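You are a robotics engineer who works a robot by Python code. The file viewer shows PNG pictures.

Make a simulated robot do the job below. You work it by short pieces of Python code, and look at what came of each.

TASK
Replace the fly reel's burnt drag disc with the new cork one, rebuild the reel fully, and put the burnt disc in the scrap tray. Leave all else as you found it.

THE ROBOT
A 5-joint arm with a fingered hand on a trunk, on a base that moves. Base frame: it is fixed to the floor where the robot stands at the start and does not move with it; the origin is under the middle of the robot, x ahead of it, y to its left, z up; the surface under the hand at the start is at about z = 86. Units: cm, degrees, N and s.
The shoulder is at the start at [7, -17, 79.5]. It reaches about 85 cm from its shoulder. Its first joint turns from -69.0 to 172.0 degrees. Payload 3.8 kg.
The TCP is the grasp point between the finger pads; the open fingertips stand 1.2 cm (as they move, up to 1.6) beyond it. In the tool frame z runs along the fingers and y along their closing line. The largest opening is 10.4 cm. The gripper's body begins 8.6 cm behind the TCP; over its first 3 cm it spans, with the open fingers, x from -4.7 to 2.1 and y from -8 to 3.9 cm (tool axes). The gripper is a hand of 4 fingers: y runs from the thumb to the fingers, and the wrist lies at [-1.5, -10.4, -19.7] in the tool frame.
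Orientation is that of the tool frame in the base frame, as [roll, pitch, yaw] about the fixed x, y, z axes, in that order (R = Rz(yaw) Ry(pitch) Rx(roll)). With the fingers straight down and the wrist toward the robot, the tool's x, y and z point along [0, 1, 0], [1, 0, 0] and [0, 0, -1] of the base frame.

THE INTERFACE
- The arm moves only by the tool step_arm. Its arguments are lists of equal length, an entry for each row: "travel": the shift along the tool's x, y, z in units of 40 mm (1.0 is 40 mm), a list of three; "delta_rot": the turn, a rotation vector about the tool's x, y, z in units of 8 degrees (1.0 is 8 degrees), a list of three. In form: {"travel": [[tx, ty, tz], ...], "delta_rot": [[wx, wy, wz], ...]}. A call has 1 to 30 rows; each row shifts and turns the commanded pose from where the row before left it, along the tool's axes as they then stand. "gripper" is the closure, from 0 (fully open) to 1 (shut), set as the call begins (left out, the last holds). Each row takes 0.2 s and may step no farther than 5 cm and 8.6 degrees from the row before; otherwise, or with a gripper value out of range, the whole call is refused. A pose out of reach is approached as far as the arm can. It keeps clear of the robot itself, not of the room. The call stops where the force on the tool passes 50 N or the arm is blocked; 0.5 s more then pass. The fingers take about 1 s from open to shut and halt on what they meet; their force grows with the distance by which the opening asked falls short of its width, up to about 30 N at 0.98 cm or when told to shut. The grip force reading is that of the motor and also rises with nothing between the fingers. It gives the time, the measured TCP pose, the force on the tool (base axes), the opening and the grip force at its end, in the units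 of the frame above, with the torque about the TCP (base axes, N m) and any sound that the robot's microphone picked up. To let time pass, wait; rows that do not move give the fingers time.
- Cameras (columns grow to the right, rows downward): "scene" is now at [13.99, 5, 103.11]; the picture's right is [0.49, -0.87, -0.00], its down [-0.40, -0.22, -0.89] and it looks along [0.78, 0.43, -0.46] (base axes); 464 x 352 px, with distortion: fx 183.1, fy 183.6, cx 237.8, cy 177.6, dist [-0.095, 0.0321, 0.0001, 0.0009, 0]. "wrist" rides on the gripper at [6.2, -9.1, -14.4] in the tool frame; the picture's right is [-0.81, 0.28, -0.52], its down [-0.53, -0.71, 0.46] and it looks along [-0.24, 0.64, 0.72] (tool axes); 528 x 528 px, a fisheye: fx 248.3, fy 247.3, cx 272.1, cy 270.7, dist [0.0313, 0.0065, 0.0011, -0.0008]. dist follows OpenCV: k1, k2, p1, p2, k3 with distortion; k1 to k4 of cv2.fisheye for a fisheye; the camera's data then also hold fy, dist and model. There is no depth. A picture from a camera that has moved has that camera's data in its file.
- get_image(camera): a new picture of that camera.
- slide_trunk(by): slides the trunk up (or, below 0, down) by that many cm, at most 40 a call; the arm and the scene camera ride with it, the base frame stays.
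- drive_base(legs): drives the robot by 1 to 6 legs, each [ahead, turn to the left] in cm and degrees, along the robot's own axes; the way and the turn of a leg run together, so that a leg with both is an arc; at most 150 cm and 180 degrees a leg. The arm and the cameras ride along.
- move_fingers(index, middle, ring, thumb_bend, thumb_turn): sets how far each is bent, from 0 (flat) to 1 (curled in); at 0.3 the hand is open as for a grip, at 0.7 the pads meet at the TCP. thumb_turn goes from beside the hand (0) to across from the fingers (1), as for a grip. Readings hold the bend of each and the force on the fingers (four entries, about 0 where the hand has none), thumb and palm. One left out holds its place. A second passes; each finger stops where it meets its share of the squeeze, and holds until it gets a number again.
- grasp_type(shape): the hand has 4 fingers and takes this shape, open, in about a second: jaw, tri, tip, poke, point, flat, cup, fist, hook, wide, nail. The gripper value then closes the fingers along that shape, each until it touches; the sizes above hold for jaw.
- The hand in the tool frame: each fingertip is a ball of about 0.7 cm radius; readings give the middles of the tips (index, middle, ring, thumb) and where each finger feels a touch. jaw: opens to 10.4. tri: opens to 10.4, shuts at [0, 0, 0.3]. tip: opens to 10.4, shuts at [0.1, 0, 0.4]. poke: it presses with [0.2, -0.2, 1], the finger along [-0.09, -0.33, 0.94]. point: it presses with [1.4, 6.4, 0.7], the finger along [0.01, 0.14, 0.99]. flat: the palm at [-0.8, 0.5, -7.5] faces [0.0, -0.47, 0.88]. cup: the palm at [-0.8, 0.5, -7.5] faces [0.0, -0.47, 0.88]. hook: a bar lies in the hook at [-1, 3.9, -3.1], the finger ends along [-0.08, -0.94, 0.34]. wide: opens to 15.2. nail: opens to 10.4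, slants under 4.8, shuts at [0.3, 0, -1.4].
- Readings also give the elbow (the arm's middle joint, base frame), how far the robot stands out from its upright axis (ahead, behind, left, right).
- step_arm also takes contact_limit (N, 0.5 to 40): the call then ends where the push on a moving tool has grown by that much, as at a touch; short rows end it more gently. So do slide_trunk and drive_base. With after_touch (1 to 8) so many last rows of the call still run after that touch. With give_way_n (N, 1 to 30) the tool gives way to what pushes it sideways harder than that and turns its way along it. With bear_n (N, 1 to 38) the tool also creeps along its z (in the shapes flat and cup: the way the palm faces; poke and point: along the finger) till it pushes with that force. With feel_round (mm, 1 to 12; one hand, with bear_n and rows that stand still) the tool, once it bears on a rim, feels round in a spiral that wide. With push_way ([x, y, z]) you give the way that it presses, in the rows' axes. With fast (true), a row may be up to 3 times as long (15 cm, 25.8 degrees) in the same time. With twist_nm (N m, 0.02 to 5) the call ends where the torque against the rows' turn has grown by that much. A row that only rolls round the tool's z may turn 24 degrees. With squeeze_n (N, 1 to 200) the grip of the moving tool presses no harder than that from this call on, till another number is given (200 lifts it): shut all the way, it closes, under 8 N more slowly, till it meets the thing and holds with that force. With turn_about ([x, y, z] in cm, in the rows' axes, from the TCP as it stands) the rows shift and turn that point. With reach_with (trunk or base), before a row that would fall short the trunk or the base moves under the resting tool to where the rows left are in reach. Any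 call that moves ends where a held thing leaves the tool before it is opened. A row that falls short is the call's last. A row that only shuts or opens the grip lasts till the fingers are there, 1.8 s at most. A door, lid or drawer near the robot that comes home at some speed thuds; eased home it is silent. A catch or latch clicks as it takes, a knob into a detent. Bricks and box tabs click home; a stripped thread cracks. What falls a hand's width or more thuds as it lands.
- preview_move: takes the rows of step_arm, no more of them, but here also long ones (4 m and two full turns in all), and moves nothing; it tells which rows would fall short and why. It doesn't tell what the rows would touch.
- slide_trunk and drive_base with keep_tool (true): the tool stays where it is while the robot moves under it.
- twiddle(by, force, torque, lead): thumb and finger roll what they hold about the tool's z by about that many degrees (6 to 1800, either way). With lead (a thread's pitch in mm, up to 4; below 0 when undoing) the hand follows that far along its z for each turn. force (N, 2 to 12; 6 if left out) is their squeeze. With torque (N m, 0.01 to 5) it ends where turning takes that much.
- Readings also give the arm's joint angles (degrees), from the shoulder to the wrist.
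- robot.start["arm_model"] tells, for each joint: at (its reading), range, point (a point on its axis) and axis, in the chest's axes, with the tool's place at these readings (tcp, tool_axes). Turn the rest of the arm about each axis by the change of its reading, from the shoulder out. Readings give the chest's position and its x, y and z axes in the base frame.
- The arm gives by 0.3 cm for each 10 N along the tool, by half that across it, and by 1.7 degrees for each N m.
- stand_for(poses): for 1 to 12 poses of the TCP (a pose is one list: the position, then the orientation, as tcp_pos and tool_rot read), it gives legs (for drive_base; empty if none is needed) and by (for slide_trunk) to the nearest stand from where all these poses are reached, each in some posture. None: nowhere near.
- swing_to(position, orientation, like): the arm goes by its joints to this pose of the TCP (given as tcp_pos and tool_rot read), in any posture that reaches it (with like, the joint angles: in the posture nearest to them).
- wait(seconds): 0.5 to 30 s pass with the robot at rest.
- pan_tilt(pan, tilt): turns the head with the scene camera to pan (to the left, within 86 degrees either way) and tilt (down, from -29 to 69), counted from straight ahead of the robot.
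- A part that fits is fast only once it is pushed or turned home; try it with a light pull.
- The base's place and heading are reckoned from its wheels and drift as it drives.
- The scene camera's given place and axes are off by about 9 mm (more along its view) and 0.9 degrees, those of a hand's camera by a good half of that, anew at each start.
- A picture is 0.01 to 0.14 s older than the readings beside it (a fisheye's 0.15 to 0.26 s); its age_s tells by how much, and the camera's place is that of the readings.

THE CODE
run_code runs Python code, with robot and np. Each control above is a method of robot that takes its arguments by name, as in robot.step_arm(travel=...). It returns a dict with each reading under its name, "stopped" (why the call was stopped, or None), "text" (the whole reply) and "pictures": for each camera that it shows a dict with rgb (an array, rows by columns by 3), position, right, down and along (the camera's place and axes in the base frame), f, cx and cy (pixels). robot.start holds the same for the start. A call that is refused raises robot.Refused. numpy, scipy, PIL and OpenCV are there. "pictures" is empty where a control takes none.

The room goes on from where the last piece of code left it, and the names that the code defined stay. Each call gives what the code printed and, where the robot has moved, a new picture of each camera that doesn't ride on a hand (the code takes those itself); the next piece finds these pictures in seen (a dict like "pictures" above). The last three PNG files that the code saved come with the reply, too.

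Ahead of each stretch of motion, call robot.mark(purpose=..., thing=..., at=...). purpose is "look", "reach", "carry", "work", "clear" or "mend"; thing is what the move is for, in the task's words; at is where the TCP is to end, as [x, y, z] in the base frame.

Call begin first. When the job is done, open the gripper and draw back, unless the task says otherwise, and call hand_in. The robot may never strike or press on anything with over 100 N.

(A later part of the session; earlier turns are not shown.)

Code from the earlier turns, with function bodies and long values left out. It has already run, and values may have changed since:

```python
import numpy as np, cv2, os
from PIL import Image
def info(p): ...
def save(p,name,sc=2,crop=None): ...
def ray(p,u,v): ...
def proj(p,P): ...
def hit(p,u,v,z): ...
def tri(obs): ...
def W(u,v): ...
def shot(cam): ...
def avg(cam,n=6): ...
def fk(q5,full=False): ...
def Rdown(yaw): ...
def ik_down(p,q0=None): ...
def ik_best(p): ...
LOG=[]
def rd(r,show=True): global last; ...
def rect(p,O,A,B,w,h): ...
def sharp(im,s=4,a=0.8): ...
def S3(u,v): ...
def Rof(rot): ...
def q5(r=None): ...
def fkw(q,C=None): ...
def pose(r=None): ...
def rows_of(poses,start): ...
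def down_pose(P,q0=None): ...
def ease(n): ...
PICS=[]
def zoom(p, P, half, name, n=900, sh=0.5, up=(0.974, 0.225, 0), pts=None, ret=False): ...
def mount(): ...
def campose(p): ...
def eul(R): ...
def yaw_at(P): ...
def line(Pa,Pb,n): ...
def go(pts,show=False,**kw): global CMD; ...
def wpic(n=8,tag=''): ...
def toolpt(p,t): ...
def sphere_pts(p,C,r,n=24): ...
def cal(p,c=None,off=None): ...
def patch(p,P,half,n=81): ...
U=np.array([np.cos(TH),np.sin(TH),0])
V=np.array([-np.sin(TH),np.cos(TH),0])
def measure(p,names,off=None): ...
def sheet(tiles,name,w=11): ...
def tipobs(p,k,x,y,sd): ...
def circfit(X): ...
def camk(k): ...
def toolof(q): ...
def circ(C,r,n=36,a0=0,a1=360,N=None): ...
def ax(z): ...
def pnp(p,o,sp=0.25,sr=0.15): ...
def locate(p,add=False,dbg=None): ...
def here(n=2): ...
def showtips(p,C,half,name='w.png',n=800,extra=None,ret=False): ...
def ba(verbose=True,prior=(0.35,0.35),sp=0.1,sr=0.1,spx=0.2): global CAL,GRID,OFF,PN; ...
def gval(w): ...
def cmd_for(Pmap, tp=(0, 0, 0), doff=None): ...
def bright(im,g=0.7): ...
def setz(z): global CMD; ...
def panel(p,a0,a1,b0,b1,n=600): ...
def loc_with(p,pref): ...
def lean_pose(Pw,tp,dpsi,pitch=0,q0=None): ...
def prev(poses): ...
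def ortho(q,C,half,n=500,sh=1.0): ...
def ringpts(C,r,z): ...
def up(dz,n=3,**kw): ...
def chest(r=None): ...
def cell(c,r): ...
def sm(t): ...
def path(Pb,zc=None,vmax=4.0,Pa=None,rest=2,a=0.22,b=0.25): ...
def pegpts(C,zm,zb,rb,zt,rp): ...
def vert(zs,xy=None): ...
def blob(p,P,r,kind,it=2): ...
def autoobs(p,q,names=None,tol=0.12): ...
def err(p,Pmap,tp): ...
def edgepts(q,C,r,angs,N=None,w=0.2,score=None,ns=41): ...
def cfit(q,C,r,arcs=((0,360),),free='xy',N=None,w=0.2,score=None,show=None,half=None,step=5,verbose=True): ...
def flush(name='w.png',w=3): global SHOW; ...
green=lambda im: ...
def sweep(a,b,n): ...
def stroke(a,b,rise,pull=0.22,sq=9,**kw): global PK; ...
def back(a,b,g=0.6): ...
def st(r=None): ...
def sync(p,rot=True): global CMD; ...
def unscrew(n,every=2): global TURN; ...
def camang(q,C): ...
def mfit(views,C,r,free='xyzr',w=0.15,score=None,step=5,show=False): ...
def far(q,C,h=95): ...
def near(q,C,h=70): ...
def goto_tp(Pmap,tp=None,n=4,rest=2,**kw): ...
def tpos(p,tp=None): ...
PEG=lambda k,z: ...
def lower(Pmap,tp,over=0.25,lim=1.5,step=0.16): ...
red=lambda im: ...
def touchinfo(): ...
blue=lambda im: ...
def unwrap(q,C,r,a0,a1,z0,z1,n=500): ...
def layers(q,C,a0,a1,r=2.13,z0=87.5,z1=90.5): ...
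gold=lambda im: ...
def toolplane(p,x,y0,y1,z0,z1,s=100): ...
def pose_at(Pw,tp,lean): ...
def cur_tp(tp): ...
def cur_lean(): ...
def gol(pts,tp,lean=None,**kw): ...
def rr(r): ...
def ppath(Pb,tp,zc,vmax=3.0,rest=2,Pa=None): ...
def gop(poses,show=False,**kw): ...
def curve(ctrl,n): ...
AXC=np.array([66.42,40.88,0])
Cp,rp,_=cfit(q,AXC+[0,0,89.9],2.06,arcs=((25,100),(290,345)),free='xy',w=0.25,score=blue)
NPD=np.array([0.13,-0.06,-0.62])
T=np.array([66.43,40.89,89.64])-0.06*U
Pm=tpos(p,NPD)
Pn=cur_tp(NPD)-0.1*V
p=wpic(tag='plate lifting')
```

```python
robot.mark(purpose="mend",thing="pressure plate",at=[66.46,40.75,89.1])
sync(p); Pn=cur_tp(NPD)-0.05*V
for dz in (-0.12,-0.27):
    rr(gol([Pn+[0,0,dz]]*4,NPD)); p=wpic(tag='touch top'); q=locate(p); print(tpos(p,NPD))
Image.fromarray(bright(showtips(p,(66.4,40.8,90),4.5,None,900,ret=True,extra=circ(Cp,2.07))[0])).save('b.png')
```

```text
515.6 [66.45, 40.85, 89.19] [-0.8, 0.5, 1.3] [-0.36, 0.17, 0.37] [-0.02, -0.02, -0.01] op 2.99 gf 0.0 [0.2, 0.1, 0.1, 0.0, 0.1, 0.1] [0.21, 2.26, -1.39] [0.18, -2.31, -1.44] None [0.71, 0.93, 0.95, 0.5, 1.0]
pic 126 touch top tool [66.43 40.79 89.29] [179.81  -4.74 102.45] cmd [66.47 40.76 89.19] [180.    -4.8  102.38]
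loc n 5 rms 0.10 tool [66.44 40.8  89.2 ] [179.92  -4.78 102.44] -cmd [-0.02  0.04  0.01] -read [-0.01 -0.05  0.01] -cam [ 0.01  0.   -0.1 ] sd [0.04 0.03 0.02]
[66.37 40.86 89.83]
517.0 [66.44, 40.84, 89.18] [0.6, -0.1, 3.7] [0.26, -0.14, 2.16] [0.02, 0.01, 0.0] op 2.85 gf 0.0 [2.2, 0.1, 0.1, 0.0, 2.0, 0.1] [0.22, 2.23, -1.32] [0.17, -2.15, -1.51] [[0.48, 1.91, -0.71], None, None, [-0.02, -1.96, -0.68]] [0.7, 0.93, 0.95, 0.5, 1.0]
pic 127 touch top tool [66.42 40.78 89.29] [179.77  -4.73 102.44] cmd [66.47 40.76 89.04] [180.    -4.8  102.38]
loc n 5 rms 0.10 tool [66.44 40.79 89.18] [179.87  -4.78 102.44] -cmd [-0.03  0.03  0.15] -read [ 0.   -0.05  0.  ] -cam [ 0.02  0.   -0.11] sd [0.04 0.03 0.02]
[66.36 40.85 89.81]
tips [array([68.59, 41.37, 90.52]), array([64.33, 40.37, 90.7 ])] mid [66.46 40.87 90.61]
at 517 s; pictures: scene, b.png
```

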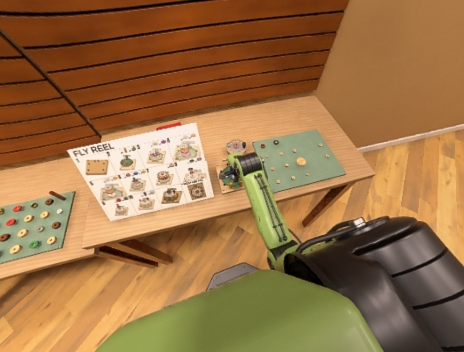

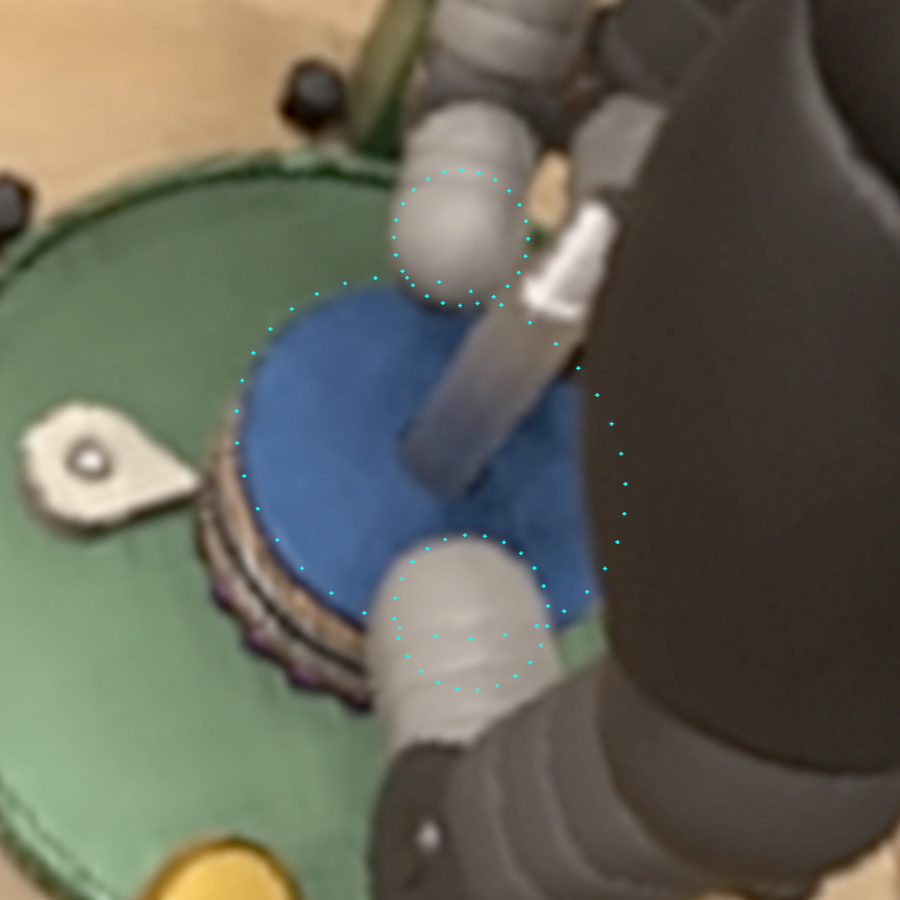

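```python
for i in range(3): rr(rd(robot.wait(seconds=0.5),False))
```

```text
517.5 [66.43, 40.84, 89.15] [0.2, -0.1, 2.2] [0.25, -0.12, 2.59] [0.04, 0.01, -0.03] op 2.93 gf 0.0 [0.0, 0.0, 0.0, 0.0, 0.0, 0.1] [0.23, 2.24, -1.43] [0.23, -2.28, -1.46] None [0.71, 0.93, 0.95, 0.5, 1.0]
518.0 [66.42, 40.83, 89.16] [-0.3, -0.1, 3.4] [-0.03, -0.27, 2.54] [0.02, -0.06, 0.02] op 2.94 gf 0.1 [1.9, 0.0, 0.0, 0.0, 0.9, 0.1] [0.23, 2.24, -1.43] [0.23, -2.28, -1.46] [[0.46, 1.73, -0.71], None, None, [-0.09, -2.0, -0.76]] [0.71, 0.93, 0.95, 0.5, 1.0]
518.6 [66.43, 40.84, 89.18] [-0.2, -0.2, 3.5] [0.05, 0.27, 2.71] [0.03, -0.04, 0.0] op 2.85 gf 0.1 [2.2, 0.1, 0.1, 0.1, 0.7, 0.1] [0.26, 2.12, -1.44] [0.18, -2.19, -1.5] [[0.48, 1.81, -0.63], None, None, [0.06, -2.09, -0.73]] [0.71, 0.93, 0.95, 0.5, 1.0]
at 519 s; pictures: scene
```

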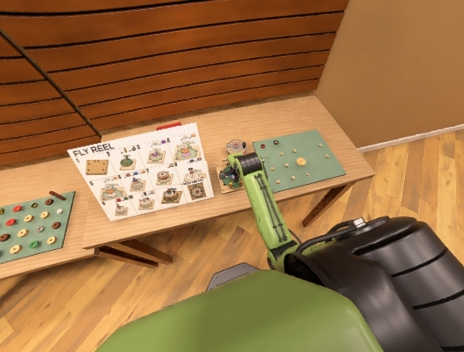

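```python
Pn=cur_tp(NPD)
robot.mark(purpose="mend",thing="pressure plate with top cork disc",at=[66.5,40.7,89.8])
rr(gol([Pn+[0,0,dz] for dz in (0.5,1.5,2.7,3.7,4.2)],NPD))
r=rd(robot.grasp_type(shape='tip'),False)
pa=wpic(tag='risen 4'); qa=locate(pa); sync(pa)
Ch,rh,_=cfit(qa,AXC+[0,0,89.9],0.5,arcs=((70,230),),free='xy',w=0.15,score=lambda im:-blue(im))
Cp,rp,_=cfit(qa,AXC+[0,0,89.9],2.06,arcs=((25,100),(290,345)),free='xy',w=0.25,score=blue)
TP=np.array([0.12,-0.08,0.345]); AXC=np.array([66.42,40.86,0])
Pn=cur_tp(TP); print(Pn)
r=gol([np.r_[AXC[:2],z] for z in (Pn[2],Pn[2]-0.4,91.9,91.2,90.7,90.5,90.5,90.5)],TP,gripper=0.56); rr(r)
p=wpic(tag='tip above'); q=locate(p); Pm=tpos(p,TP); print(Pm); sync(p)
r=gol([np.r_[AXC[:2],z] for z in (90.3,89.9,89.6,89.45,89.45,89.45)],TP,contact_limit=2.5); rr(r)
p=wpic(tag='tip at'); q=locate(p); Pm=tpos(p,TP); print(Pm)
Image.fromarray(bright(showtips(p,(66.4,40.8,90),4.5,None,900,ret=True,extra=circ(Cp,2.07))[0])).save('b.png')
```

```text
519.9 [66.51, 40.76, 93.29] [-0.4, 0.1, -0.4] None [0.01, 0.02, 0.03] op 2.97 gf 0.0 [0.0, 0.1, 0.0, 0.1, 0.0, 0.0] [0.16, 2.29, -1.5] [0.2, -2.37, -1.54] None [0.7, 0.93, 0.95, 0.5, 1.0]
pic 128 risen 4 tool [66.56 40.65 93.35] [179.89  -4.69 102.4 ] cmd [66.47 40.76 93.24] [-180.     -4.8   102.34]
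loc n 9 rms 0.06 tool [66.44 40.72 93.3 ] [179.9   -4.71 102.42] -cmd [-0.03 -0.03  0.06] -read [-0.07 -0.04  0.01] -cam [-0.12  0.07 -0.06] sd [0.02 0.02 0.01]
circle [66.42 40.84 89.9 ] r 0.500 tilt [0. 0.] inl 30/32 rms 0.019
circle [66.32 40.85 89.9 ] r 2.060 tilt [0. 0.] inl 20/26 rms 0.020
[66.33 40.85 92.96]
523.7 [66.65, 40.75, 90.77] [-1.0, 0.1, 0.6] [0.15, -0.13, -0.03] [0.01, -0.01, -0.01] op 4.54 gf 0.0 [0.0, 0.0, 0.0, 0.0, 0.1, 0.0] [-0.02, 2.92, 0.42] [0.05, -3.1, 0.32] None [0.52, 0.93, 0.95, 0.52, 1.0]
pic 129 tip above tool [66.56 40.69 90.78] [179.99  -4.88 102.06] cmd [66.53 40.73 90.83] [180.    -4.8  102.28]
loc n 7 rms 0.07 tool [66.56 40.79 90.75] [179.98  -4.99 102.1 ] -cmd [ 0.03  0.05 -0.09] -read [-0.09  0.04 -0.02] -cam [ 0.01  0.1  -0.03] sd [0.01 0.02 0.01]
[66.46 40.92 90.41]
525.1 [66.66, 40.7, 89.9] [0.4, 0.9, 0.7] [0.74, 0.22, -0.57] [-0.04, -0.02, 0.02] op 4.52 gf 0.1 [0.1, 0.1, 0.0, 0.1, 0.0, 0.0] [0.02, 3.01, 0.36] [0.05, -3.1, 0.32] None [0.52, 0.93, 0.95, 0.53, 1.0]
pic 130 tip at tool [66.63 40.73 89.91] [179.98  -4.96 102.04] cmd [66.53 40.73 89.78] [180.   -4.8 102.3]
loc n 7 rms 0.12 tool [66.54 40.73 89.86] [180.    -4.95 102.05] -cmd [ 0.01 -0.    0.08] -read [-0.12  0.03 -0.04] -cam [-0.09 -0.01 -0.04] sd [0.01 0.02 0.01]
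[66.43 40.86 89.53]
tips [array([69.47, 41.41, 89.51]), array([63.49, 40.16, 89.55])] mid [66.48 40.78 89.53]
at 525 s; pictures: scene, b.png
```

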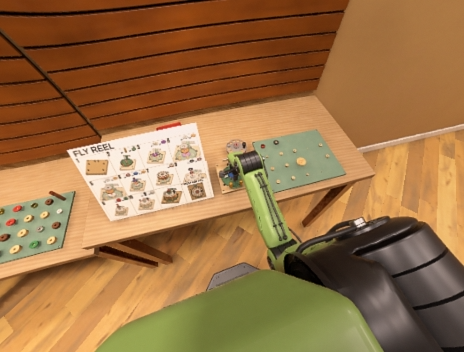

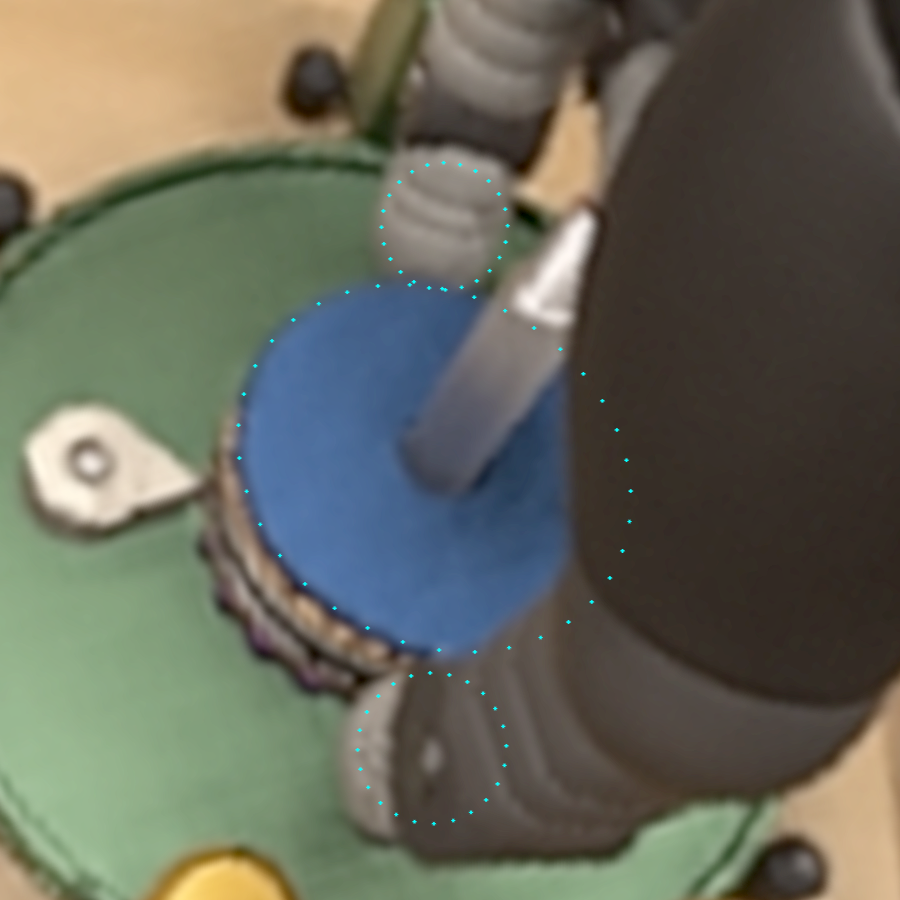

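```python
robot.mark(purpose="carry",thing="pressure plate with top cork disc",at=[66.5,40.7,95.5])
Pn=cur_tp(TP)-0.03*U
rr(gol([Pn+[0,0,dz] for dz in (-0.03,0.01,0.06,0.12,0.19,0.27,0.36,0.46,0.58,0.7,0.8,0.8,0.8)],TP,gripper=0.70,squeeze_n=2)); touchinfo(); print(last['stopped'])
p=wpic(tag='pack rising'); q=locate(p); print(tpos(p,TP))
Image.fromarray(bright(showtips(p,(66.4,40.8,90),4.5,None,900,ret=True,extra=circ(Cp,2.07))[0])).save('b.png')
```

```text
528.8 [66.55, 40.82, 90.74] [-0.1, 0.4, 2.2] [0.24, -0.81, 3.33] [0.01, -0.03, 0.0] op 3.12 gf 1.1 [1.7, 0.0, 0.0, 0.0, 0.2, 0.0] [0.08, 2.01, 0.34] [0.07, -2.16, 0.17] [[-0.04, 1.98, 0.82], None, None, None] [0.6, 0.95, 0.97, 0.57, 1.0]
None
pic 131 pack rising tool [66.54 40.76 90.85] [179.88  -4.92 102.06] cmd [66.5  40.73 90.58] [180.    -4.8  102.29]
loc n 7 rms 0.08 tool [66.51 40.78 90.72] [179.92  -4.97 102.09] -cmd [0.01 0.05 0.14] -read [-0.04 -0.04 -0.02] -cam [-0.03  0.01 -0.13] sd [0.01 0.02 0.01]
[66.4  40.91 90.39]
tips [array([68.46, 41.3 , 90.4 ]), array([64.38, 40.41, 90.56])] mid [66.42 40.86 90.48]
at 529 s; pictures: scene, b.png
```

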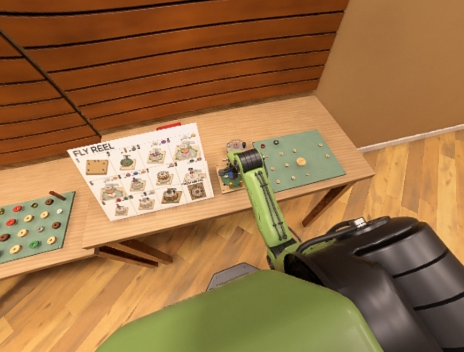

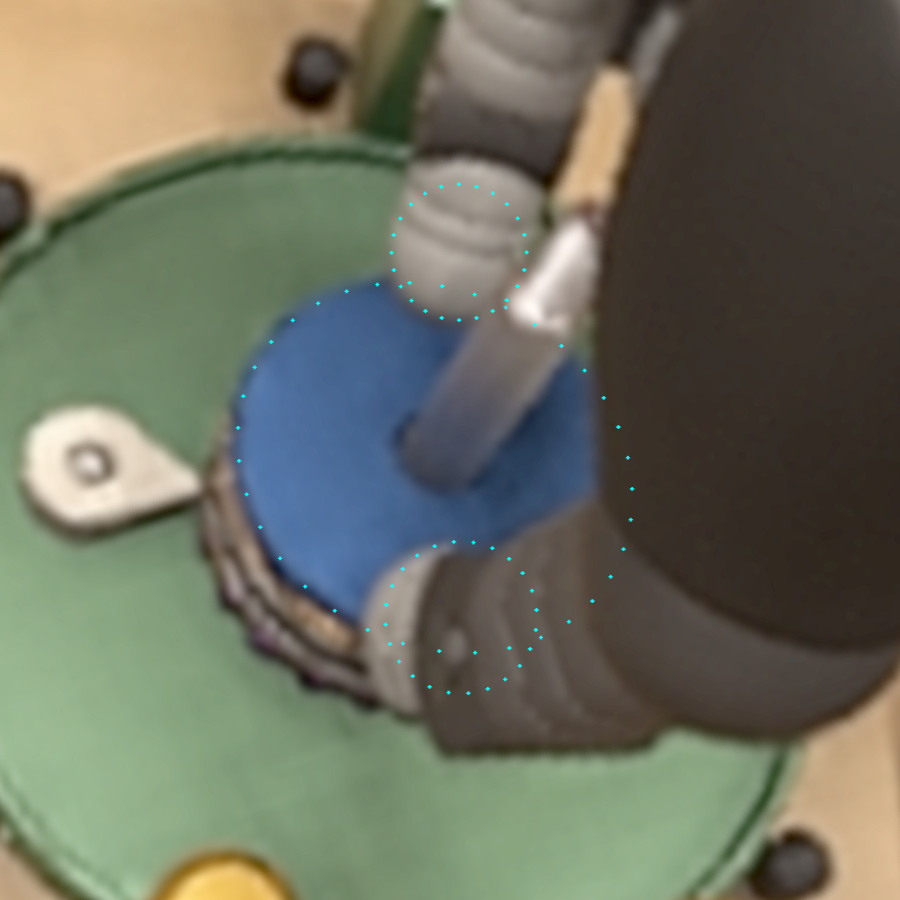

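```python
for k in LOG:
    if k['time']<47 and k['opening']<4:
        print(k['time'],k.get('shape'),'op',k['opening'],'gf',k['gripper_force'],'ff',k['finger forces'],'F',k.get('mean force') or k['contact_force'],'z',k['tcp_pos'][2],'tips',k['fingertips'][0][1:],k['fingertips'][3][1:],'touch',k.get('touch'))
```

```text
24.5 tip op 3.98 gf 0.0 ff [0.1, 0.0, 0.0, 0.1, 0.0, 0.1] F [0.1, 0.3, -0.2] z 98.88 tips [2.59, 0.38] [-2.77, 0.36] touch None
25.0 tip op 3.96 gf 0.0 ff [0.0, 0.0, 0.0, 0.0, 0.1, 0.0] F [0.03, -0.07, -0.72] z 98.9 tips [2.66, 0.34] [-2.77, 0.36] touch None
26.4 tip op 3.96 gf 0.0 ff [0.0, 0.1, 0.0, 0.0, 0.0, 0.1] F [0.06, -0.26, 0.01] z 95.07 tips [2.66, 0.34] [-2.77, 0.36] touch None
27.9 tip op 2.33 gf 5.3 ff [2.7, 0.0, 0.0, 0.1, 2.5, 0.0] F [0.1, 0.5, 2.9] z 95.2 tips [1.51, 0.3] [-1.92, 0.3] touch [[-0.09, 1.33, 0.89], None, None, [0.1, -1.62, 0.72]]
29.2 tip op 1.8 gf 2.8 ff [3.5, 0.0, 0.0, 0.0, 3.0, 0.0] F [0.17, -0.31, -0.28] z 95.35 tips [1.37, 0.38] [-1.92, 0.3] touch [[-0.12, 1.38, 1.0], None, None, [0.07, -1.27, 0.4]]
31.1 tip op 1.26 gf 4.3 ff [0.5, 0.0, 0.0, 0.0, 0.4, 0.0] F [-0.11, 0.23, 0.53] z 96.07 tips [0.72, 0.23] [-1.05, 0.19] touch [[0.17, 0.68, 1.03], None, None, [0.15, -1.03, 0.9]]
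33.1 tip op 3.13 gf 0.0 ff [0.0, 0.0, 0.0, 0.0, 0.0, 0.0] F [-0.8, -0.6, 0.1] z 95.48 tips [2.42, 0.34] [-2.53, 0.34] touch None
35.2 tip op 1.31 gf 13.2 ff [9.7, 0.1, 0.0, 0.1, 14.0, 0.1] F [0.52, 0.44, 4.22] z 95.86 tips [0.8, 0.25] [-1.02, 0.08] touch [[0.08, 0.63, 0.9], None, None, [-0.17, -1.1, 0.72]]
36.2 tip op 1.12 gf 14.2 ff [10.6, 0.1, 0.1, 0.1, 13.9, 0.1] F [0.81, -1.3, 6.46] z 95.91 tips [0.78, 0.38] [-1.02, 0.08] touch [[0.11, 0.8, 0.92], None, None, [-0.14, -1.06, 0.91]]
41.6 nail op 2.32 gf 0.1 ff [0.6, 0.1, 0.0, 0.0, 0.0, 0.0] F [-0.6, 0.6, 0.4] z 93.6 tips [1.95, -1.37] [-2.02, -1.53] touch [[0.62, 1.41, -0.62], None, None, None]
42.9 nail op 1.67 gf 5.1 ff [5.9, 0.0, 0.0, 0.1, 3.9, 0.0] F [1.27, 0.25, 1.52] z 93.64 tips [1.57, -1.29] [-1.73, -1.47] touch [[0.09, 1.09, -0.89], None, None, [0.16, -1.17, -1.19]]
44.4 nail op 1.55 gf 5.0 ff [3.9, 0.1, 0.0, 0.1, 3.9, 0.1] F [-0.02, 0.31, -2.85] z 93.87 tips [1.47, -1.27] [-1.73, -1.47] touch [[0.12, 0.99, -0.83], None, None, [0.17, -1.11, -1.02]]
45.0 nail op 1.53 gf 9.9 ff [8.4, 0.0, 0.0, 0.0, 8.0, 0.0] F [0.7, -0.1, -2.9] z 93.87 tips [1.47, -1.27] [-1.73, -1.47] touch [[0.07, 1.02, -0.81], None, None, [0.19, -1.07, -0.9]]
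45.9 nail op 1.44 gf 9.8 ff [7.6, 0.1, 0.1, 0.1, 7.4, 0.1] F [-0.13, 0.18, -3.78] z 93.92 tips [1.47, -1.27] [-1.79, -1.37] touch [[0.13, 1.04, -0.8], None, None, [0.17, -1.06, -0.85]]
46.6 nail op 1.44 gf 10.4 ff [7.7, 0.0, 0.1, 0.1, 7.5, 0.1] F [-0.12, -0.23, -3.66] z 94.16 tips [1.47, -1.27] [-1.79, -1.37] touch [[0.13, 1.04, -0.83], None, None, [0.32, -1.12, -0.88]]
at 529 s; pictures: none, as the robot has not moved
```

```python
import inspect
p=wpic(tag='rest'); q=locate(p)
save(bright(p['rgb']),'a.png',2)
zoom(q,[AXC[0],AXC[1],89.4],4.5,'b.png',900)
s=robot.get_image(camera='scene')['pictures']['scene']; save(s,'c.png',2)
for i,pp in enumerate(PICS): print(i,pp['tag'],pp['r']['time'],pp['r']['tcp_pos'],pp['r']['opening'],pp['r'].get('shape'))
```

```text
pic 132 rest tool [66.54 40.76 90.85] [179.88  -4.92 102.06] cmd [66.5  40.73 90.58] [180.    -4.8  102.29]
loc n 7 rms 0.08 tool [66.51 40.78 90.72] [179.93  -4.97 102.09] -cmd [0.01 0.05 0.14] -read [-0.04 -0.04 -0.02] -cam [-0.03  0.01 -0.13] sd [0.01 0.02 0.01]
0 first hover 21.7 [66.71, 36.0, 107.83] 10.37 jaw
1 over cap 24.5 [66.13, 41.42, 98.88] 3.98 tip
2 over cap again 25.0 [66.13, 41.42, 98.9] 3.96 tip
3 around cap 26.4 [66.81, 40.84, 95.07] 3.96 tip
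4 cap pinched 27.9 [66.84, 40.71, 95.2] 2.33 tip
5 cap pinched2 29.2 [66.8, 40.74, 95.35] 1.8 tip
6 cap pulled 31.1 [66.8, 40.72, 96.07] 1.26 tip
7 cap pull 2 36.2 [66.78, 40.67, 95.91] 1.12 tip
8 nail open 38.2 [66.77, 40.73, 95.8] 4.05 nail
9 nail at cap 41.6 [66.63, 40.58, 93.6] 2.32 nail
10 cap pull 3 44.4 [66.59, 40.45, 93.87] 1.55 nail
11 cap pull 4 48.5 [66.63, 40.59, 94.64] 1.44 nail
12 reel down 50.2 [66.55, 40.51, 93.95] 1.48 nail
13 twiddled 52.8 [66.53, 40.52, 93.95] 1.48 nail
14 tw12 54.3 [66.83, 40.35, 93.81] 1.48 nail
15 tw26 55.6 [66.89, 40.38, 93.97] 1.43 nail
16 tw back 57.7 [66.51, 40.48, 94.05] 1.42 nail
17 tw back b 57.7 [66.51, 40.48, 94.05] 1.42 nail
18 regrip 61.0 [66.57, 40.73, 93.68] 2.39 nail
19 ring 64.9 [66.61, 40.55, 93.65] 1.68 fingers
20 yaw-10 open 72.6 [66.44, 40.61, 93.54] 2.52 nail
21 pry 1 80.1 [66.5, 40.37, 93.82] 1.68 fingers
22 pry 2 82.6 [66.47, 40.52, 94.15] 1.58 fingers
23 cap lifted 85.7 [66.54, 40.76, 97.18] 1.56 nail
24 cap over mat 88.5 [82.41, 26.19, 89.25] 1.48 nail
25 cap down 90.5 [82.58, 26.17, 86.89] 1.48 nail
26 over knob 94.6 [66.58, 40.48, 94.72] 3.48 nail
27 knob pull 98.9 [66.51, 40.68, 92.37] 2.79 nail
28 knob pry 106.0 [66.58, 40.41, 92.48] 2.88 fingers
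29 knob pry2 108.5 [66.36, 40.98, 92.62] 2.85 fingers
30 knob pry3 110.6 [66.42, 40.96, 92.29] 2.79 fingers
31 knob pry4 113.6 [66.45, 40.74, 92.28] 2.81 fingers
32 knob twist 115.3 [66.8, 40.59, 92.14] 2.72 fingers
33 knob lever 118.2 [66.44, 41.09, 92.46] 2.5 fingers
34 settled 120.6 [66.43, 41.82, 92.82] 1.31 fingers
35 settled2 122.0 [66.33, 41.66, 92.78] 3.5 fingers
36 recentred 125.8 [66.61, 40.6, 92.64] 4.32 nail
37 knob low 127.8 [66.76, 40.39, 91.97] 4.32 nail
38 knob lean20 129.2 [66.84, 40.61, 92.18] 3.98 nail
39 knob ? 135.4 [66.71, 40.36, 92.22] 2.5 fingers
40 knob pull5 139.2 [66.85, 40.37, 92.51] 2.7 fingers
41 knob pull6 141.3 [66.75, 40.51, 92.45] 2.71 fingers
42 knob seated 144.4 [66.84, 40.61, 92.04] 1.9 fingers
43 knob regrip 146.6 [66.61, 40.53, 92.15] 2.71 nail
44 knob twist2 148.4 [66.8, 40.38, 92.11] 2.54 nail
45 knob twist3 149.5 [66.86, 40.21, 92.15] 2.54 nail
46 knob lift test 150.4 [66.93, 40.38, 92.44] 2.51 nail
47 stroke1 end 151.9 [67.45, 40.17, 92.49] 2.58 nail
48 stroke2 start 158.9 [66.64, 40.22, 93.99] 4.07 tip
49 stroke2 end 163.9 [66.53, 41.12, 94.2] 2.9 tip
50 stroke4 end 179.5 [66.46, 41.07, 94.08] 2.79 tip
51 stroke7 end 203.1 [66.38, 41.08, 94.32] 2.85 tip
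52 strokes 251.0 [66.33, 41.09, 94.3] 2.88 tip
53 strokes 299.1 [66.24, 41.16, 94.41] 2.89 tip
54 resync 302.5 [66.36, 40.62, 94.37] 4.06 tip
55 knob end stroke 307.5 [66.58, 41.04, 94.48] 2.93 tip
56 knob pull 308.4 [66.53, 40.96, 94.56] 2.98 tip
57 knob 355.8 [66.46, 41.01, 94.73] 3.2 tip
58 knob free 358.4 [66.72, 40.75, 94.55] 4.4 tip
59 knob lifted 362.9 [66.5, 40.97, 97.51] 2.88 tip
60 knob down 366.2 [68.08, 30.2, 87.59] 2.86 tip
61 knob down 368.0 [67.94, 30.41, 87.25] 2.85 tip
62 knob standing 370.8 [68.1, 30.05, 90.93] 4.61 tip
63 washer hover 373.9 [66.44, 40.71, 95.46] 3.8 nail
64 washer at 376.1 [66.5, 40.63, 91.88] 3.79 nail
65 washer gripped 378.1 [66.52, 40.64, 91.93] 2.0 nail
66 washer lifted 380.2 [66.52, 40.74, 95.31] 1.98 nail
67 washer over p13 384.0 [84.42, 19.75, 88.13] 1.91 nail
68 washer on p13 385.8 [84.51, 19.83, 87.39] 1.9 nail
69 washer on p13 387.1 [84.41, 19.91, 87.23] 1.9 nail
70 bearing hover 391.5 [66.49, 40.78, 94.66] 3.63 nail
71 bearing at 393.5 [66.53, 40.7, 91.65] 3.63 nail
72 bearing gripped 395.8 [66.69, 40.83, 91.84] 0.52 nail
73 reopened 396.9 [66.65, 40.75, 91.91] 3.64 nail
74 hub at 399.3 [66.58, 40.46, 90.71] 3.9 nail
75 hub gripped 400.6 [66.41, 40.71, 90.71] 2.05 nail
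76 spool lifting 403.5 [66.48, 40.73, 91.79] 1.78 nail
77 spool lifting 405.5 [66.52, 40.63, 92.38] 1.73 nail
78 spool up 408.9 [66.55, 40.66, 98.45] 1.74 nail
79 spool down 414.1 [81.94, 38.94, 88.37] 1.78 nail
80 stack hover 417.3 [66.47, 40.32, 94.42] 3.68 nail
81 above plate 420.1 [66.59, 40.54, 89.75] 4.49 nail
82 cork at 421.3 [66.54, 40.41, 89.45] 4.64 nail
83 cork at 423.2 [66.31, 40.51, 88.93] 4.61 nail
84 cork gripped 425.1 [66.48, 40.64, 89.08] 2.11 nail
85 bearing B gripped 426.4 [66.44, 40.66, 89.33] 1.04 nail
86 bearing B gripped 2 426.4 [66.44, 40.66, 89.33] 1.04 nail
87 bearing B gripped 3 427.9 [66.43, 40.69, 89.3] 0.93 nail
88 bearing B lifting 429.7 [66.57, 40.59, 90.17] 0.63 nail
89 frame down 431.6 [66.49, 40.51, 89.39] 0.67 nail
90 opened 433.0 [66.37, 40.7, 89.58] 4.05 nail
91 risen 435.3 [66.35, 40.88, 93.32] 4.05 nail
92 tip above 438.8 [66.61, 40.76, 90.78] 4.76 tip
93 tip at 440.5 [66.54, 40.77, 89.88] 4.76 tip
94 pack gripped 442.0 [66.54, 40.74, 90.12] 3.57 tip
95 pack gripped 2 444.0 [66.63, 40.75, 89.89] 3.61 tip
96 pack up 0.25 446.3 [66.58, 40.72, 90.1] 3.48 tip
97 pack closer 447.8 [66.69, 40.8, 90.16] 3.66 tip
98 pack closer 2 449.7 [66.65, 40.93, 90.18] 3.61 tip
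99 risen 2 452.9 [66.64, 40.76, 93.35] 10.21 nail
100 nail above bearing 456.6 [66.47, 40.76, 89.69] 2.94 nail
101 bearing pinch 460.2 [66.44, 40.66, 89.69] 1.03 nail
102 bearing test 463.4 [66.47, 40.63, 89.45] 1.63 nail
103 bearing light 465.9 [66.47, 40.63, 89.46] 1.61 nail
104 bearing lifted 467.5 [66.57, 40.61, 90.43] 1.54 nail
105 bearing lifted 469.4 [66.57, 40.61, 91.36] 1.54 nail
106 bearing over bench 472.0 [63.58, 33.78, 95.0] 1.54 nail
107 bearing over bench 474.0 [61.42, 28.68, 86.31] 1.54 nail
108 bearing on bench 476.5 [61.54, 28.79, 85.42] 1.57 nail
109 bearing B left 479.1 [61.29, 28.8, 89.73] 9.31 tip
110 tip above 482.2 [66.49, 40.84, 91.39] 4.86 tip
111 tip at 483.8 [66.47, 40.86, 89.82] 4.86 tip
112 pack pinch 486.7 [66.56, 41.04, 89.75] 3.96 tip
113 pack pinch 2 488.2 [66.51, 40.9, 89.82] 3.78 tip
114 reopened 489.4 [66.57, 40.82, 89.66] 4.5 tip
115 at plate 490.6 [66.6, 40.77, 90.32] 4.52 tip
116 plate pinch 492.8 [66.59, 40.76, 90.27] 3.61 tip
117 plate pinch 497.2 [66.59, 40.72, 90.61] 3.3 tip
118 risen 3 500.2 [66.48, 40.65, 93.21] 9.14 nail
119 nail above plate 504.6 [66.59, 40.51, 89.66] 4.42 nail
120 nail at plate 505.8 [66.38, 40.67, 89.04] 4.36 nail
121 plate nail pinch 507.6 [66.64, 40.76, 89.1] 3.64 nail
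122 plate lifting 509.1 [66.54, 40.77, 89.45] 3.5 nail
123 nail at plate 510.9 [66.35, 40.86, 88.97] 4.21 nail
124 plate nail pinch 513.1 [66.43, 40.81, 89.04] 3.52 nail
125 plate lifting 514.7 [66.48, 40.62, 89.29] 2.93 nail
126 touch top 515.6 [66.45, 40.85, 89.19] 2.99 nail
127 touch top 517.0 [66.44, 40.84, 89.18] 2.85 nail
128 risen 4 520.8 [66.51, 40.76, 93.29] 9.08 tip
129 tip above 523.7 [66.65, 40.75, 90.77] 4.54 tip
130 tip at 525.1 [66.66, 40.7, 89.9] 4.52 tip
131 pack rising 528.8 [66.55, 40.82, 90.74] 3.12 tip
132 rest 528.8 [66.55, 40.82, 90.74] 3.12 tip
at 529 s; pictures: a.png, b.png, c.png
```

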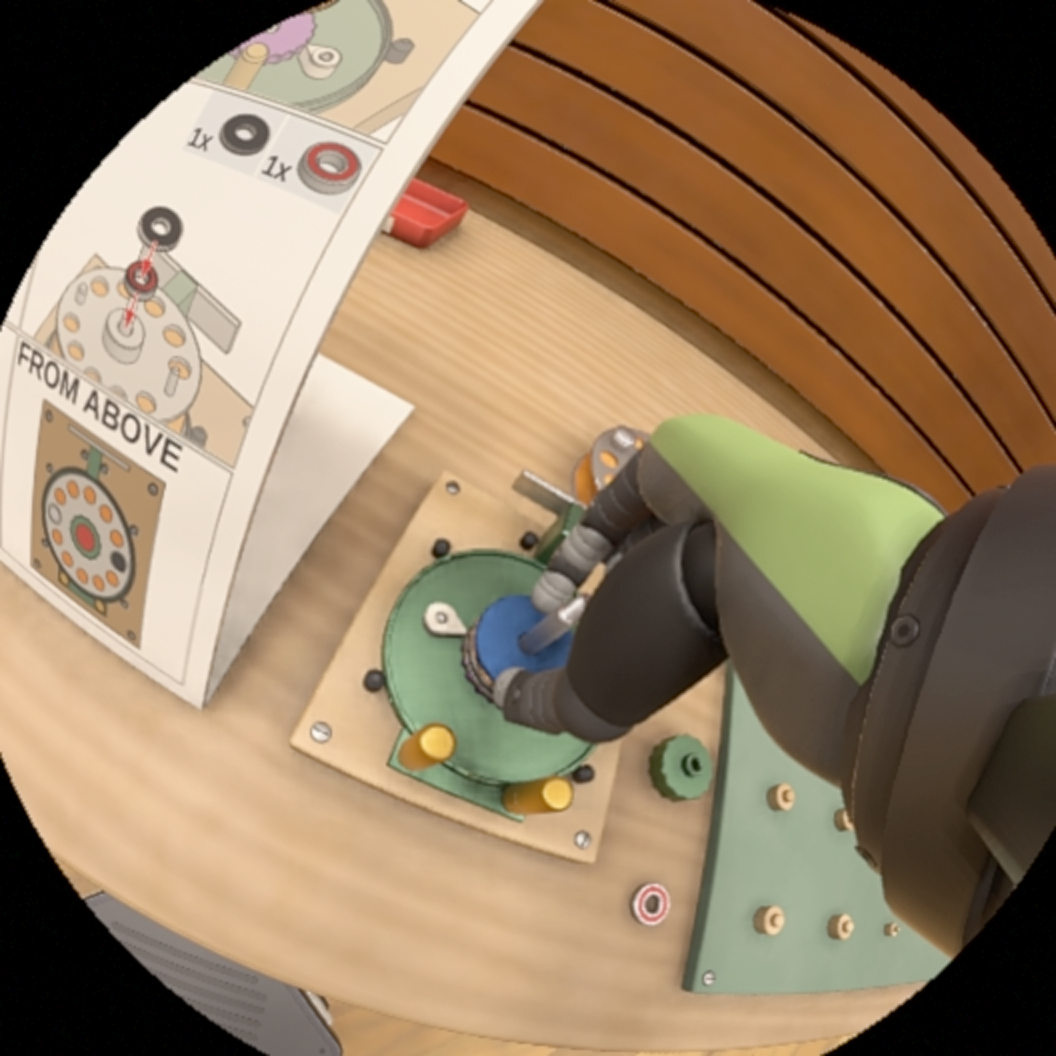

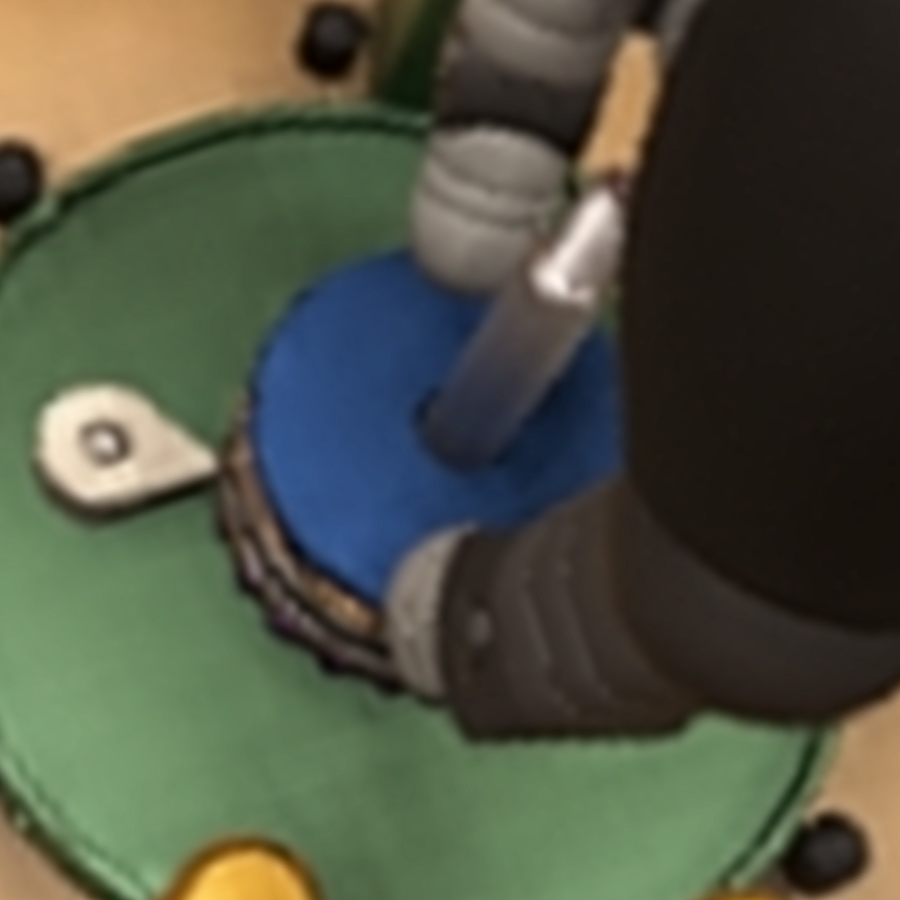

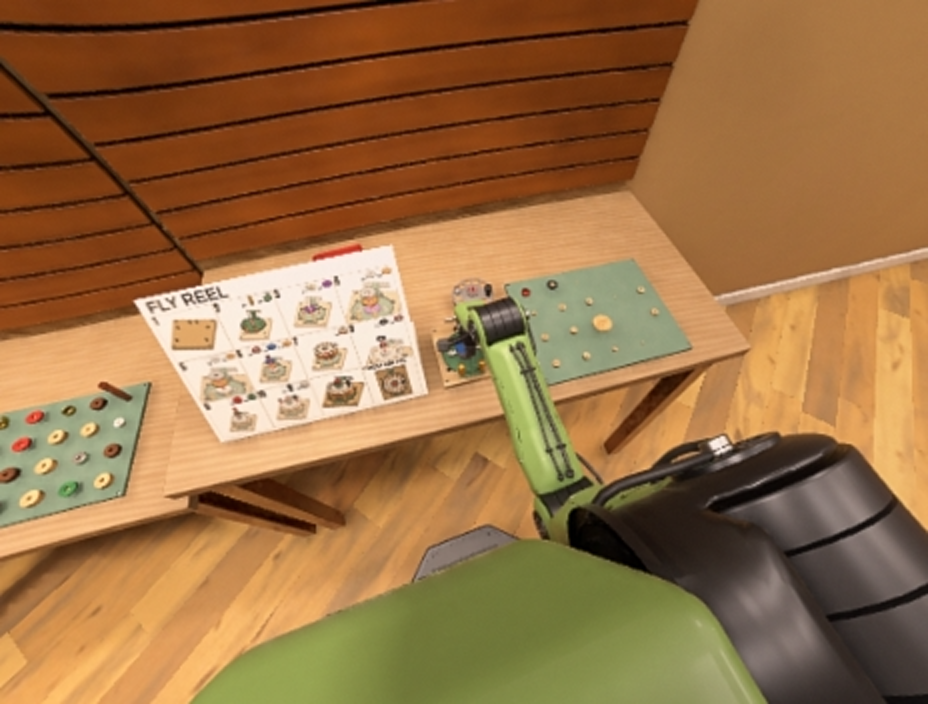

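```python
def plog(t0,t1):
  for r in LOG:
    if t0<=r['time']<=t1:
        print(r['time'],r.get('shape'),r['tcp_pos'][2],'Fz',(r.get('mean force') or r['contact_force'])[2],'op',r['opening'],'gf',r['gripper_force'],r['finger forces'],r['fingertips'][0],r['fingertips'][3],r.get('touch'),(r['stopped'] or '')[:30])
plog(26,37); print(); plog(355,368); print(); plog(376,381); print(); plog(393,415); print(); plog(440,450)
```

```text
26.4 tip 95.07 Fz 0.01 op 3.96 gf 0.0 [0.0, 0.1, 0.0, 0.0, 0.0, 0.1] [-0.02, 2.66, 0.34] [0.04, -2.77, 0.36] None 
27.9 tip 95.2 Fz 2.9 op 2.33 gf 5.3 [2.7, 0.0, 0.0, 0.1, 2.5, 0.0] [0.0, 1.51, 0.3] [-0.04, -1.92, 0.3] [[-0.09, 1.33, 0.89], None, None, [0.1, -1.62, 0.72]] 
29.2 tip 95.35 Fz -0.28 op 1.8 gf 2.8 [3.5, 0.0, 0.0, 0.0, 3.0, 0.0] [-0.05, 1.37, 0.38] [-0.04, -1.92, 0.3] [[-0.12, 1.38, 1.0], None, None, [0.07, -1.27, 0.4]] 
31.1 tip 96.07 Fz 0.53 op 1.26 gf 4.3 [0.5, 0.0, 0.0, 0.0, 0.4, 0.0] [0.13, 0.72, 0.23] [0.09, -1.05, 0.19] [[0.17, 0.68, 1.03], None, None, [0.15, -1.03, 0.9]] 
33.1 tip 95.48 Fz 0.1 op 3.13 gf 0.0 [0.0, 0.0, 0.0, 0.0, 0.0, 0.0] [0.16, 2.42, 0.34] [-0.03, -2.53, 0.34] None 
35.2 tip 95.86 Fz 4.22 op 1.31 gf 13.2 [9.7, 0.1, 0.0, 0.1, 14.0, 0.1] [0.13, 0.8, 0.25] [-0.03, -1.02, 0.08] [[0.08, 0.63, 0.9], None, None, [-0.17, -1.1, 0.72]] 
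36.2 tip 95.91 Fz 6.46 op 1.12 gf 14.2 [10.6, 0.1, 0.1, 0.1, 13.9, 0.1] [0.25, 0.78, 0.38] [-0.03, -1.02, 0.08] [[0.11, 0.8, 0.92], None, None, [-0.14, -1.06, 0.91]] 

355.8 tip 94.73 Fz -0.33 op 3.2 gf 4.3 [2.8, 0.1, 0.0, 0.0, 3.3, 0.1] [0.01, 2.11, 0.34] [0.0, -2.12, 0.33] [[0.04, 1.56, 0.32], None, None, [0.09, -1.64, 0.29]] 
358.4 tip 94.55 Fz 0.09 op 4.4 gf 0.0 [0.0, 0.0, 0.0, 0.1, 0.0, 0.0] [0.01, 2.83, 0.4] [-0.02, -2.92, 0.28] None 
358.8 tip 94.51 Fz 0.4 op 4.4 gf 0.0 [0.1, 0.0, 0.0, 0.0, 0.0, 0.0] [0.01, 2.83, 0.4] [-0.02, -2.92, 0.28] None 
360.8 tip 94.51 Fz -0.05 op 2.94 gf 9.4 [8.4, 0.0, 0.1, 0.1, 9.6, 0.0] [0.12, 2.09, 0.42] [0.0, -2.17, 0.28] [[0.1, 1.7, 0.46], None, None, [-0.1, -1.6, 0.3]] 
362.9 tip 97.51 Fz -0.09 op 2.88 gf 10.4 [9.0, 0.0, 0.0, 0.1, 9.0, 0.0] [0.12, 2.09, 0.42] [0.06, -2.1, 0.34] [[0.13, 1.78, 0.42], None, None, [-0.15, -1.55, 0.37]] 
364.7 tip 88.72 Fz 0.3 op 2.86 gf 9.7 [8.9, 0.0, 0.0, 0.0, 8.9, 0.0] [0.12, 2.09, 0.42] [0.06, -2.1, 0.34] [[0.13, 1.76, 0.39], None, None, [0.02, -1.62, 0.34]] 
366.2 tip 87.59 Fz -0.6 op 2.86 gf 10.2 [9.0, 0.0, 0.0, 0.0, 8.9, 0.1] [0.12, 2.09, 0.42] [0.06, -2.1, 0.34] [[0.07, 1.72, 0.44], None, None, [0.0, -1.62, 0.36]] 
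368.0 tip 87.25 Fz 1.4 op 2.85 gf 10.4 [9.0, 0.0, 0.0, 0.0, 10.0, 0.1] [0.12, 2.09, 0.42] [0.06, -2.1, 0.34] [[0.11, 1.69, 0.4], None, None, [0.09, -1.71, 0.37]] stopped in row 6: the force on

376.1 nail 91.88 Fz 0.31 op 3.79 gf 0.0 [0.0, 0.0, 0.1, 0.0, 0.0, 0.0] [0.13, 2.68, -1.38] [0.2, -2.69, -1.58] None 
378.1 nail 91.93 Fz 0.61 op 2.0 gf 5.2 [5.1, 0.0, 0.0, 0.0, 4.5, 0.0] [0.24, 1.63, -1.35] [0.23, -1.92, -1.48] [[0.0, 1.22, -0.7], None, None, [-0.08, -1.34, -0.77]] 
380.2 nail 95.31 Fz 0.26 op 1.98 gf 4.8 [5.4, 0.0, 0.1, 0.1, 5.5, 0.1] [0.24, 1.63, -1.35] [0.23, -1.92, -1.48] [[0.02, 1.22, -0.8], None, None, [-0.12, -1.28, -0.79]] 

393.5 nail 91.65 Fz 0.18 op 3.63 gf 0.1 [0.1, 0.0, 0.0, 0.0, 0.0, 0.1] [0.25, 2.47, -1.38] [0.2, -2.65, -1.55] None 
395.8 nail 91.84 Fz 1.05 op 0.52 gf 6.8 [6.8, 0.0, 0.0, 0.0, 3.2, 0.0] [0.4, 0.69, -1.5] [0.23, -1.12, -1.59] [[-0.01, 0.18, -0.84], None, None, [0.11, -0.58, -1.06]] 
396.9 nail 91.91 Fz 0.12 op 3.64 gf 0.0 [0.1, 0.0, 0.1, 0.0, 0.0, 0.1] [0.24, 2.58, -1.43] [0.23, -2.68, -1.4] None 
399.3 nail 90.71 Fz 1.0 op 3.9 gf 0.0 [0.2, 0.1, 0.4, 0.0, 0.1, 0.1] [0.07, 2.75, -1.36] [0.18, -2.71, -1.42] [[0.5, 2.28, -0.7], None, [-2.79, -0.92, -3.59], None] stopped in row 8: the force on
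400.6 nail 90.71 Fz -0.07 op 2.05 gf 9.9 [5.6, 0.4, 0.0, 0.0, 4.5, 0.0] [0.3, 1.71, -1.42] [0.2, -1.86, -1.49] [[0.15, 1.25, -1.19], [-0.18, 0.0, -3.22], None, [0.09, -1.09, -1.22]] 
403.5 nail 91.79 Fz -1.17 op 1.78 gf 7.9 [5.5, 0.0, 0.0, 0.0, 5.8, 0.0] [0.25, 1.54, -1.32] [0.33, -1.84, -1.5] [[0.05, 1.22, -0.84], None, None, [0.01, -1.35, -0.77]] 
405.5 nail 92.38 Fz -1.4 op 1.73 gf 6.5 [8.4, 0.0, 0.1, 0.0, 9.5, 0.1] [0.25, 1.54, -1.32] [0.17, -1.8, -1.52] [[0.08, 1.2, -0.88], None, None, [-0.14, -1.28, -0.73]] 
408.9 nail 98.45 Fz -0.94 op 1.74 gf 16.2 [13.8, 0.1, 0.1, 0.2, 14.1, 0.0] [0.25, 1.54, -1.32] [0.17, -1.8, -1.52] [[-0.1, 1.15, -0.86], None, None, [-0.15, -1.24, -0.68]] 
412.1 nail 89.54 Fz -1.1 op 1.74 gf 15.6 [13.5, 0.0, 0.0, 0.0, 13.9, 0.0] [0.25, 1.54, -1.32] [0.17, -1.8, -1.52] [[-0.15, 1.19, -0.8], None, None, [-0.12, -1.19, -0.7]] 
414.1 nail 88.37 Fz 0.4 op 1.78 gf 16.0 [14.6, 0.1, 0.0, 0.1, 14.7, 0.1] [0.12, 1.71, -1.29] [0.17, -1.8, -1.52] [[-0.05, 1.25, -0.81], None, None, [-0.14, -1.22, -0.77]] stopped in row 8: the force on

440.5 tip 89.88 Fz -0.35 op 4.76 gf 0.0 [0.1, 0.0, 0.1, 0.1, 0.1, 0.0] [-0.02, 3.01, 0.35] [-0.01, -3.23, 0.31] None 
442.0 tip 90.12 Fz 2.84 op 3.57 gf 1.4 [0.0, 0.0, 0.0, 0.0, 0.1, 0.0] [-0.01, 2.5, 0.48] [0.03, -2.63, 0.35] None 
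442.9 tip 89.89 Fz 2.55 op 3.59 gf 0.1 [0.0, 0.1, 0.1, 0.1, 0.0, 0.0] [0.01, 2.58, 0.4] [-0.06, -2.72, 0.42] None 
443.5 tip 89.9 Fz 1.86 op 3.63 gf 1.2 [0.1, 0.1, 0.0, 0.0, 0.1, 0.0] [0.01, 2.58, 0.4] [-0.06, -2.72, 0.42] None 
444.0 tip 89.89 Fz 1.95 op 3.61 gf 0.6 [0.0, 0.0, 0.0, 0.1, 0.0, 0.0] [0.01, 2.58, 0.4] [-0.06, -2.72, 0.42] None 
446.3 tip 90.1 Fz 0.69 op 3.48 gf 0.4 [0.2, 0.0, 0.0, 0.0, 0.1, 0.1] [-0.05, 2.46, 0.39] [-0.06, -2.72, 0.42] None 
447.8 tip 90.16 Fz 1.74 op 3.66 gf 0.0 [0.1, 0.0, 0.1, 0.0, 0.0, 0.0] [-0.04, 2.67, 0.41] [-0.06, -2.72, 0.42] None 
448.6 tip 90.2 Fz 2.81 op 3.45 gf 5.3 [1.3, 0.0, 0.0, 0.1, 1.1, 0.0] [0.07, 2.21, 0.38] [0.06, -2.5, 0.3] [[0.09, 2.0, 0.4], None, None, [0.05, -2.15, 0.3]] 
449.1 tip 90.64 Fz 9.23 op 3.26 gf 0.5 [0.0, 0.0, 0.1, 0.0, 0.0, 0.1] [0.08, 2.14, 0.33] [0.05, -2.35, 0.19] None 
449.7 tip 90.18 Fz 6.48 op 3.61 gf 3.8 [0.0, 0.0, 0.1, 0.0, 0.1, 0.0] [-0.01, 2.52, 0.39] [0.02, -2.62, 0.24] None
at 529 s; pictures: none, as the robot has not moved
```

```python
robot.mark(purpose='look',thing='pressure plate on the drag discs',at=[66.5,40.8,90.7])
ims=[]
for i in range(5):
    r=rd(robot.wait(seconds=0.5),False); rr(r)
    p=wpic(n=10,tag='still %d'%i); p['q']=dict(q,rgb=p['rgb'])
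    im,_=zoom(p['q'],[AXC[0],AXC[1],89.3],3.0,None,500,ret=True); ims.append(bright(im))
im,_=zoom(PICS[132]['q'],[AXC[0],AXC[1],89.3],3.0,None,500,ret=True); ims.insert(0,bright(im))
Image.fromarray(np.vstack([np.hstack(ims[:3]),np.hstack(ims[3:])])).save('a.png')
```

```text
529.3 [66.56, 40.83, 90.74] [0.2, 0.2, 1.9] [-0.23, -0.55, 1.66] [0.0, 0.01, -0.02] op 3.17 gf 1.6 [1.5, 0.0, 0.1, 0.1, 0.1, 0.0] [0.09, 2.0, 0.3] [0.09, -2.18, 0.24] [[0.04, 1.99, 0.82], None, None, None] [0.6, 0.95, 0.96, 0.57, 1.0]
pic 133 still 0 tool [66.55 40.78 90.85] [179.87  -4.93 102.06] cmd [66.5  40.73 90.58] [180.    -4.8  102.29]
529.8 [66.57, 40.84, 90.73] [0.0, -0.5, 1.4] [-0.37, -0.39, 1.72] [0.01, -0.01, 0.01] op 3.17 gf 1.4 [1.1, 0.0, 0.0, 0.1, 0.1, 0.1] [0.05, 2.04, 0.42] [0.09, -2.21, 0.21] [[0.0, 1.91, 0.77], None, None, None] [0.6, 0.95, 0.96, 0.57, 1.0]
pic 134 still 1 tool [66.55 40.79 90.85] [179.87  -4.93 102.06] cmd [66.5  40.73 90.58] [180.    -4.8  102.29]
530.3 [66.58, 40.84, 90.72] [-0.8, -0.8, 1.1] [0.17, -0.57, 1.27] [-0.01, -0.05, 0.02] op 3.18 gf 2.0 [0.8, 0.1, 0.1, 0.0, 0.3, 0.0] [0.12, 2.09, 0.45] [0.09, -2.21, 0.21] [[0.05, 1.97, 0.86], None, None, None] [0.59, 0.95, 0.96, 0.57, 1.0]
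pic 135 still 2 tool [66.56 40.79 90.84] [179.89  -4.93 102.06] cmd [66.5  40.73 90.58] [180.    -4.8  102.29]
530.9 [66.58, 40.84, 90.72] [-0.1, 0.6, 1.1] [-0.46, -0.03, 0.88] [-0.01, -0.02, -0.01] op 3.18 gf 1.6 [0.7, 0.1, 0.0, 0.1, 0.2, 0.0] [0.12, 2.09, 0.45] [0.09, -2.21, 0.21] [[-0.01, 1.97, 0.82], None, None, None] [0.59, 0.95, 0.97, 0.57, 1.0]
pic 136 still 3 tool [66.56 40.79 90.84] [179.89  -4.93 102.06] cmd [66.5  40.73 90.58] [180.    -4.8  102.29]
531.4 [66.58, 40.84, 90.72] [-0.6, -0.1, 1.1] [0.28, -0.15, 1.08] [-0.01, -0.01, 0.04] op 3.18 gf 1.4 [0.8, 0.0, 0.0, 0.1, 0.2, 0.0] [0.12, 2.09, 0.45] [0.09, -2.21, 0.21] [[0.1, 2.01, 0.83], None, None, None] [0.59, 0.95, 0.97, 0.57, 1.0]
pic 137 still 4 tool [66.56 40.79 90.84] [179.88  -4.93 102.06] cmd [66.5  40.73 90.58] [180.    -4.8  102.29]
at 531 s; pictures: scene, a.png
```

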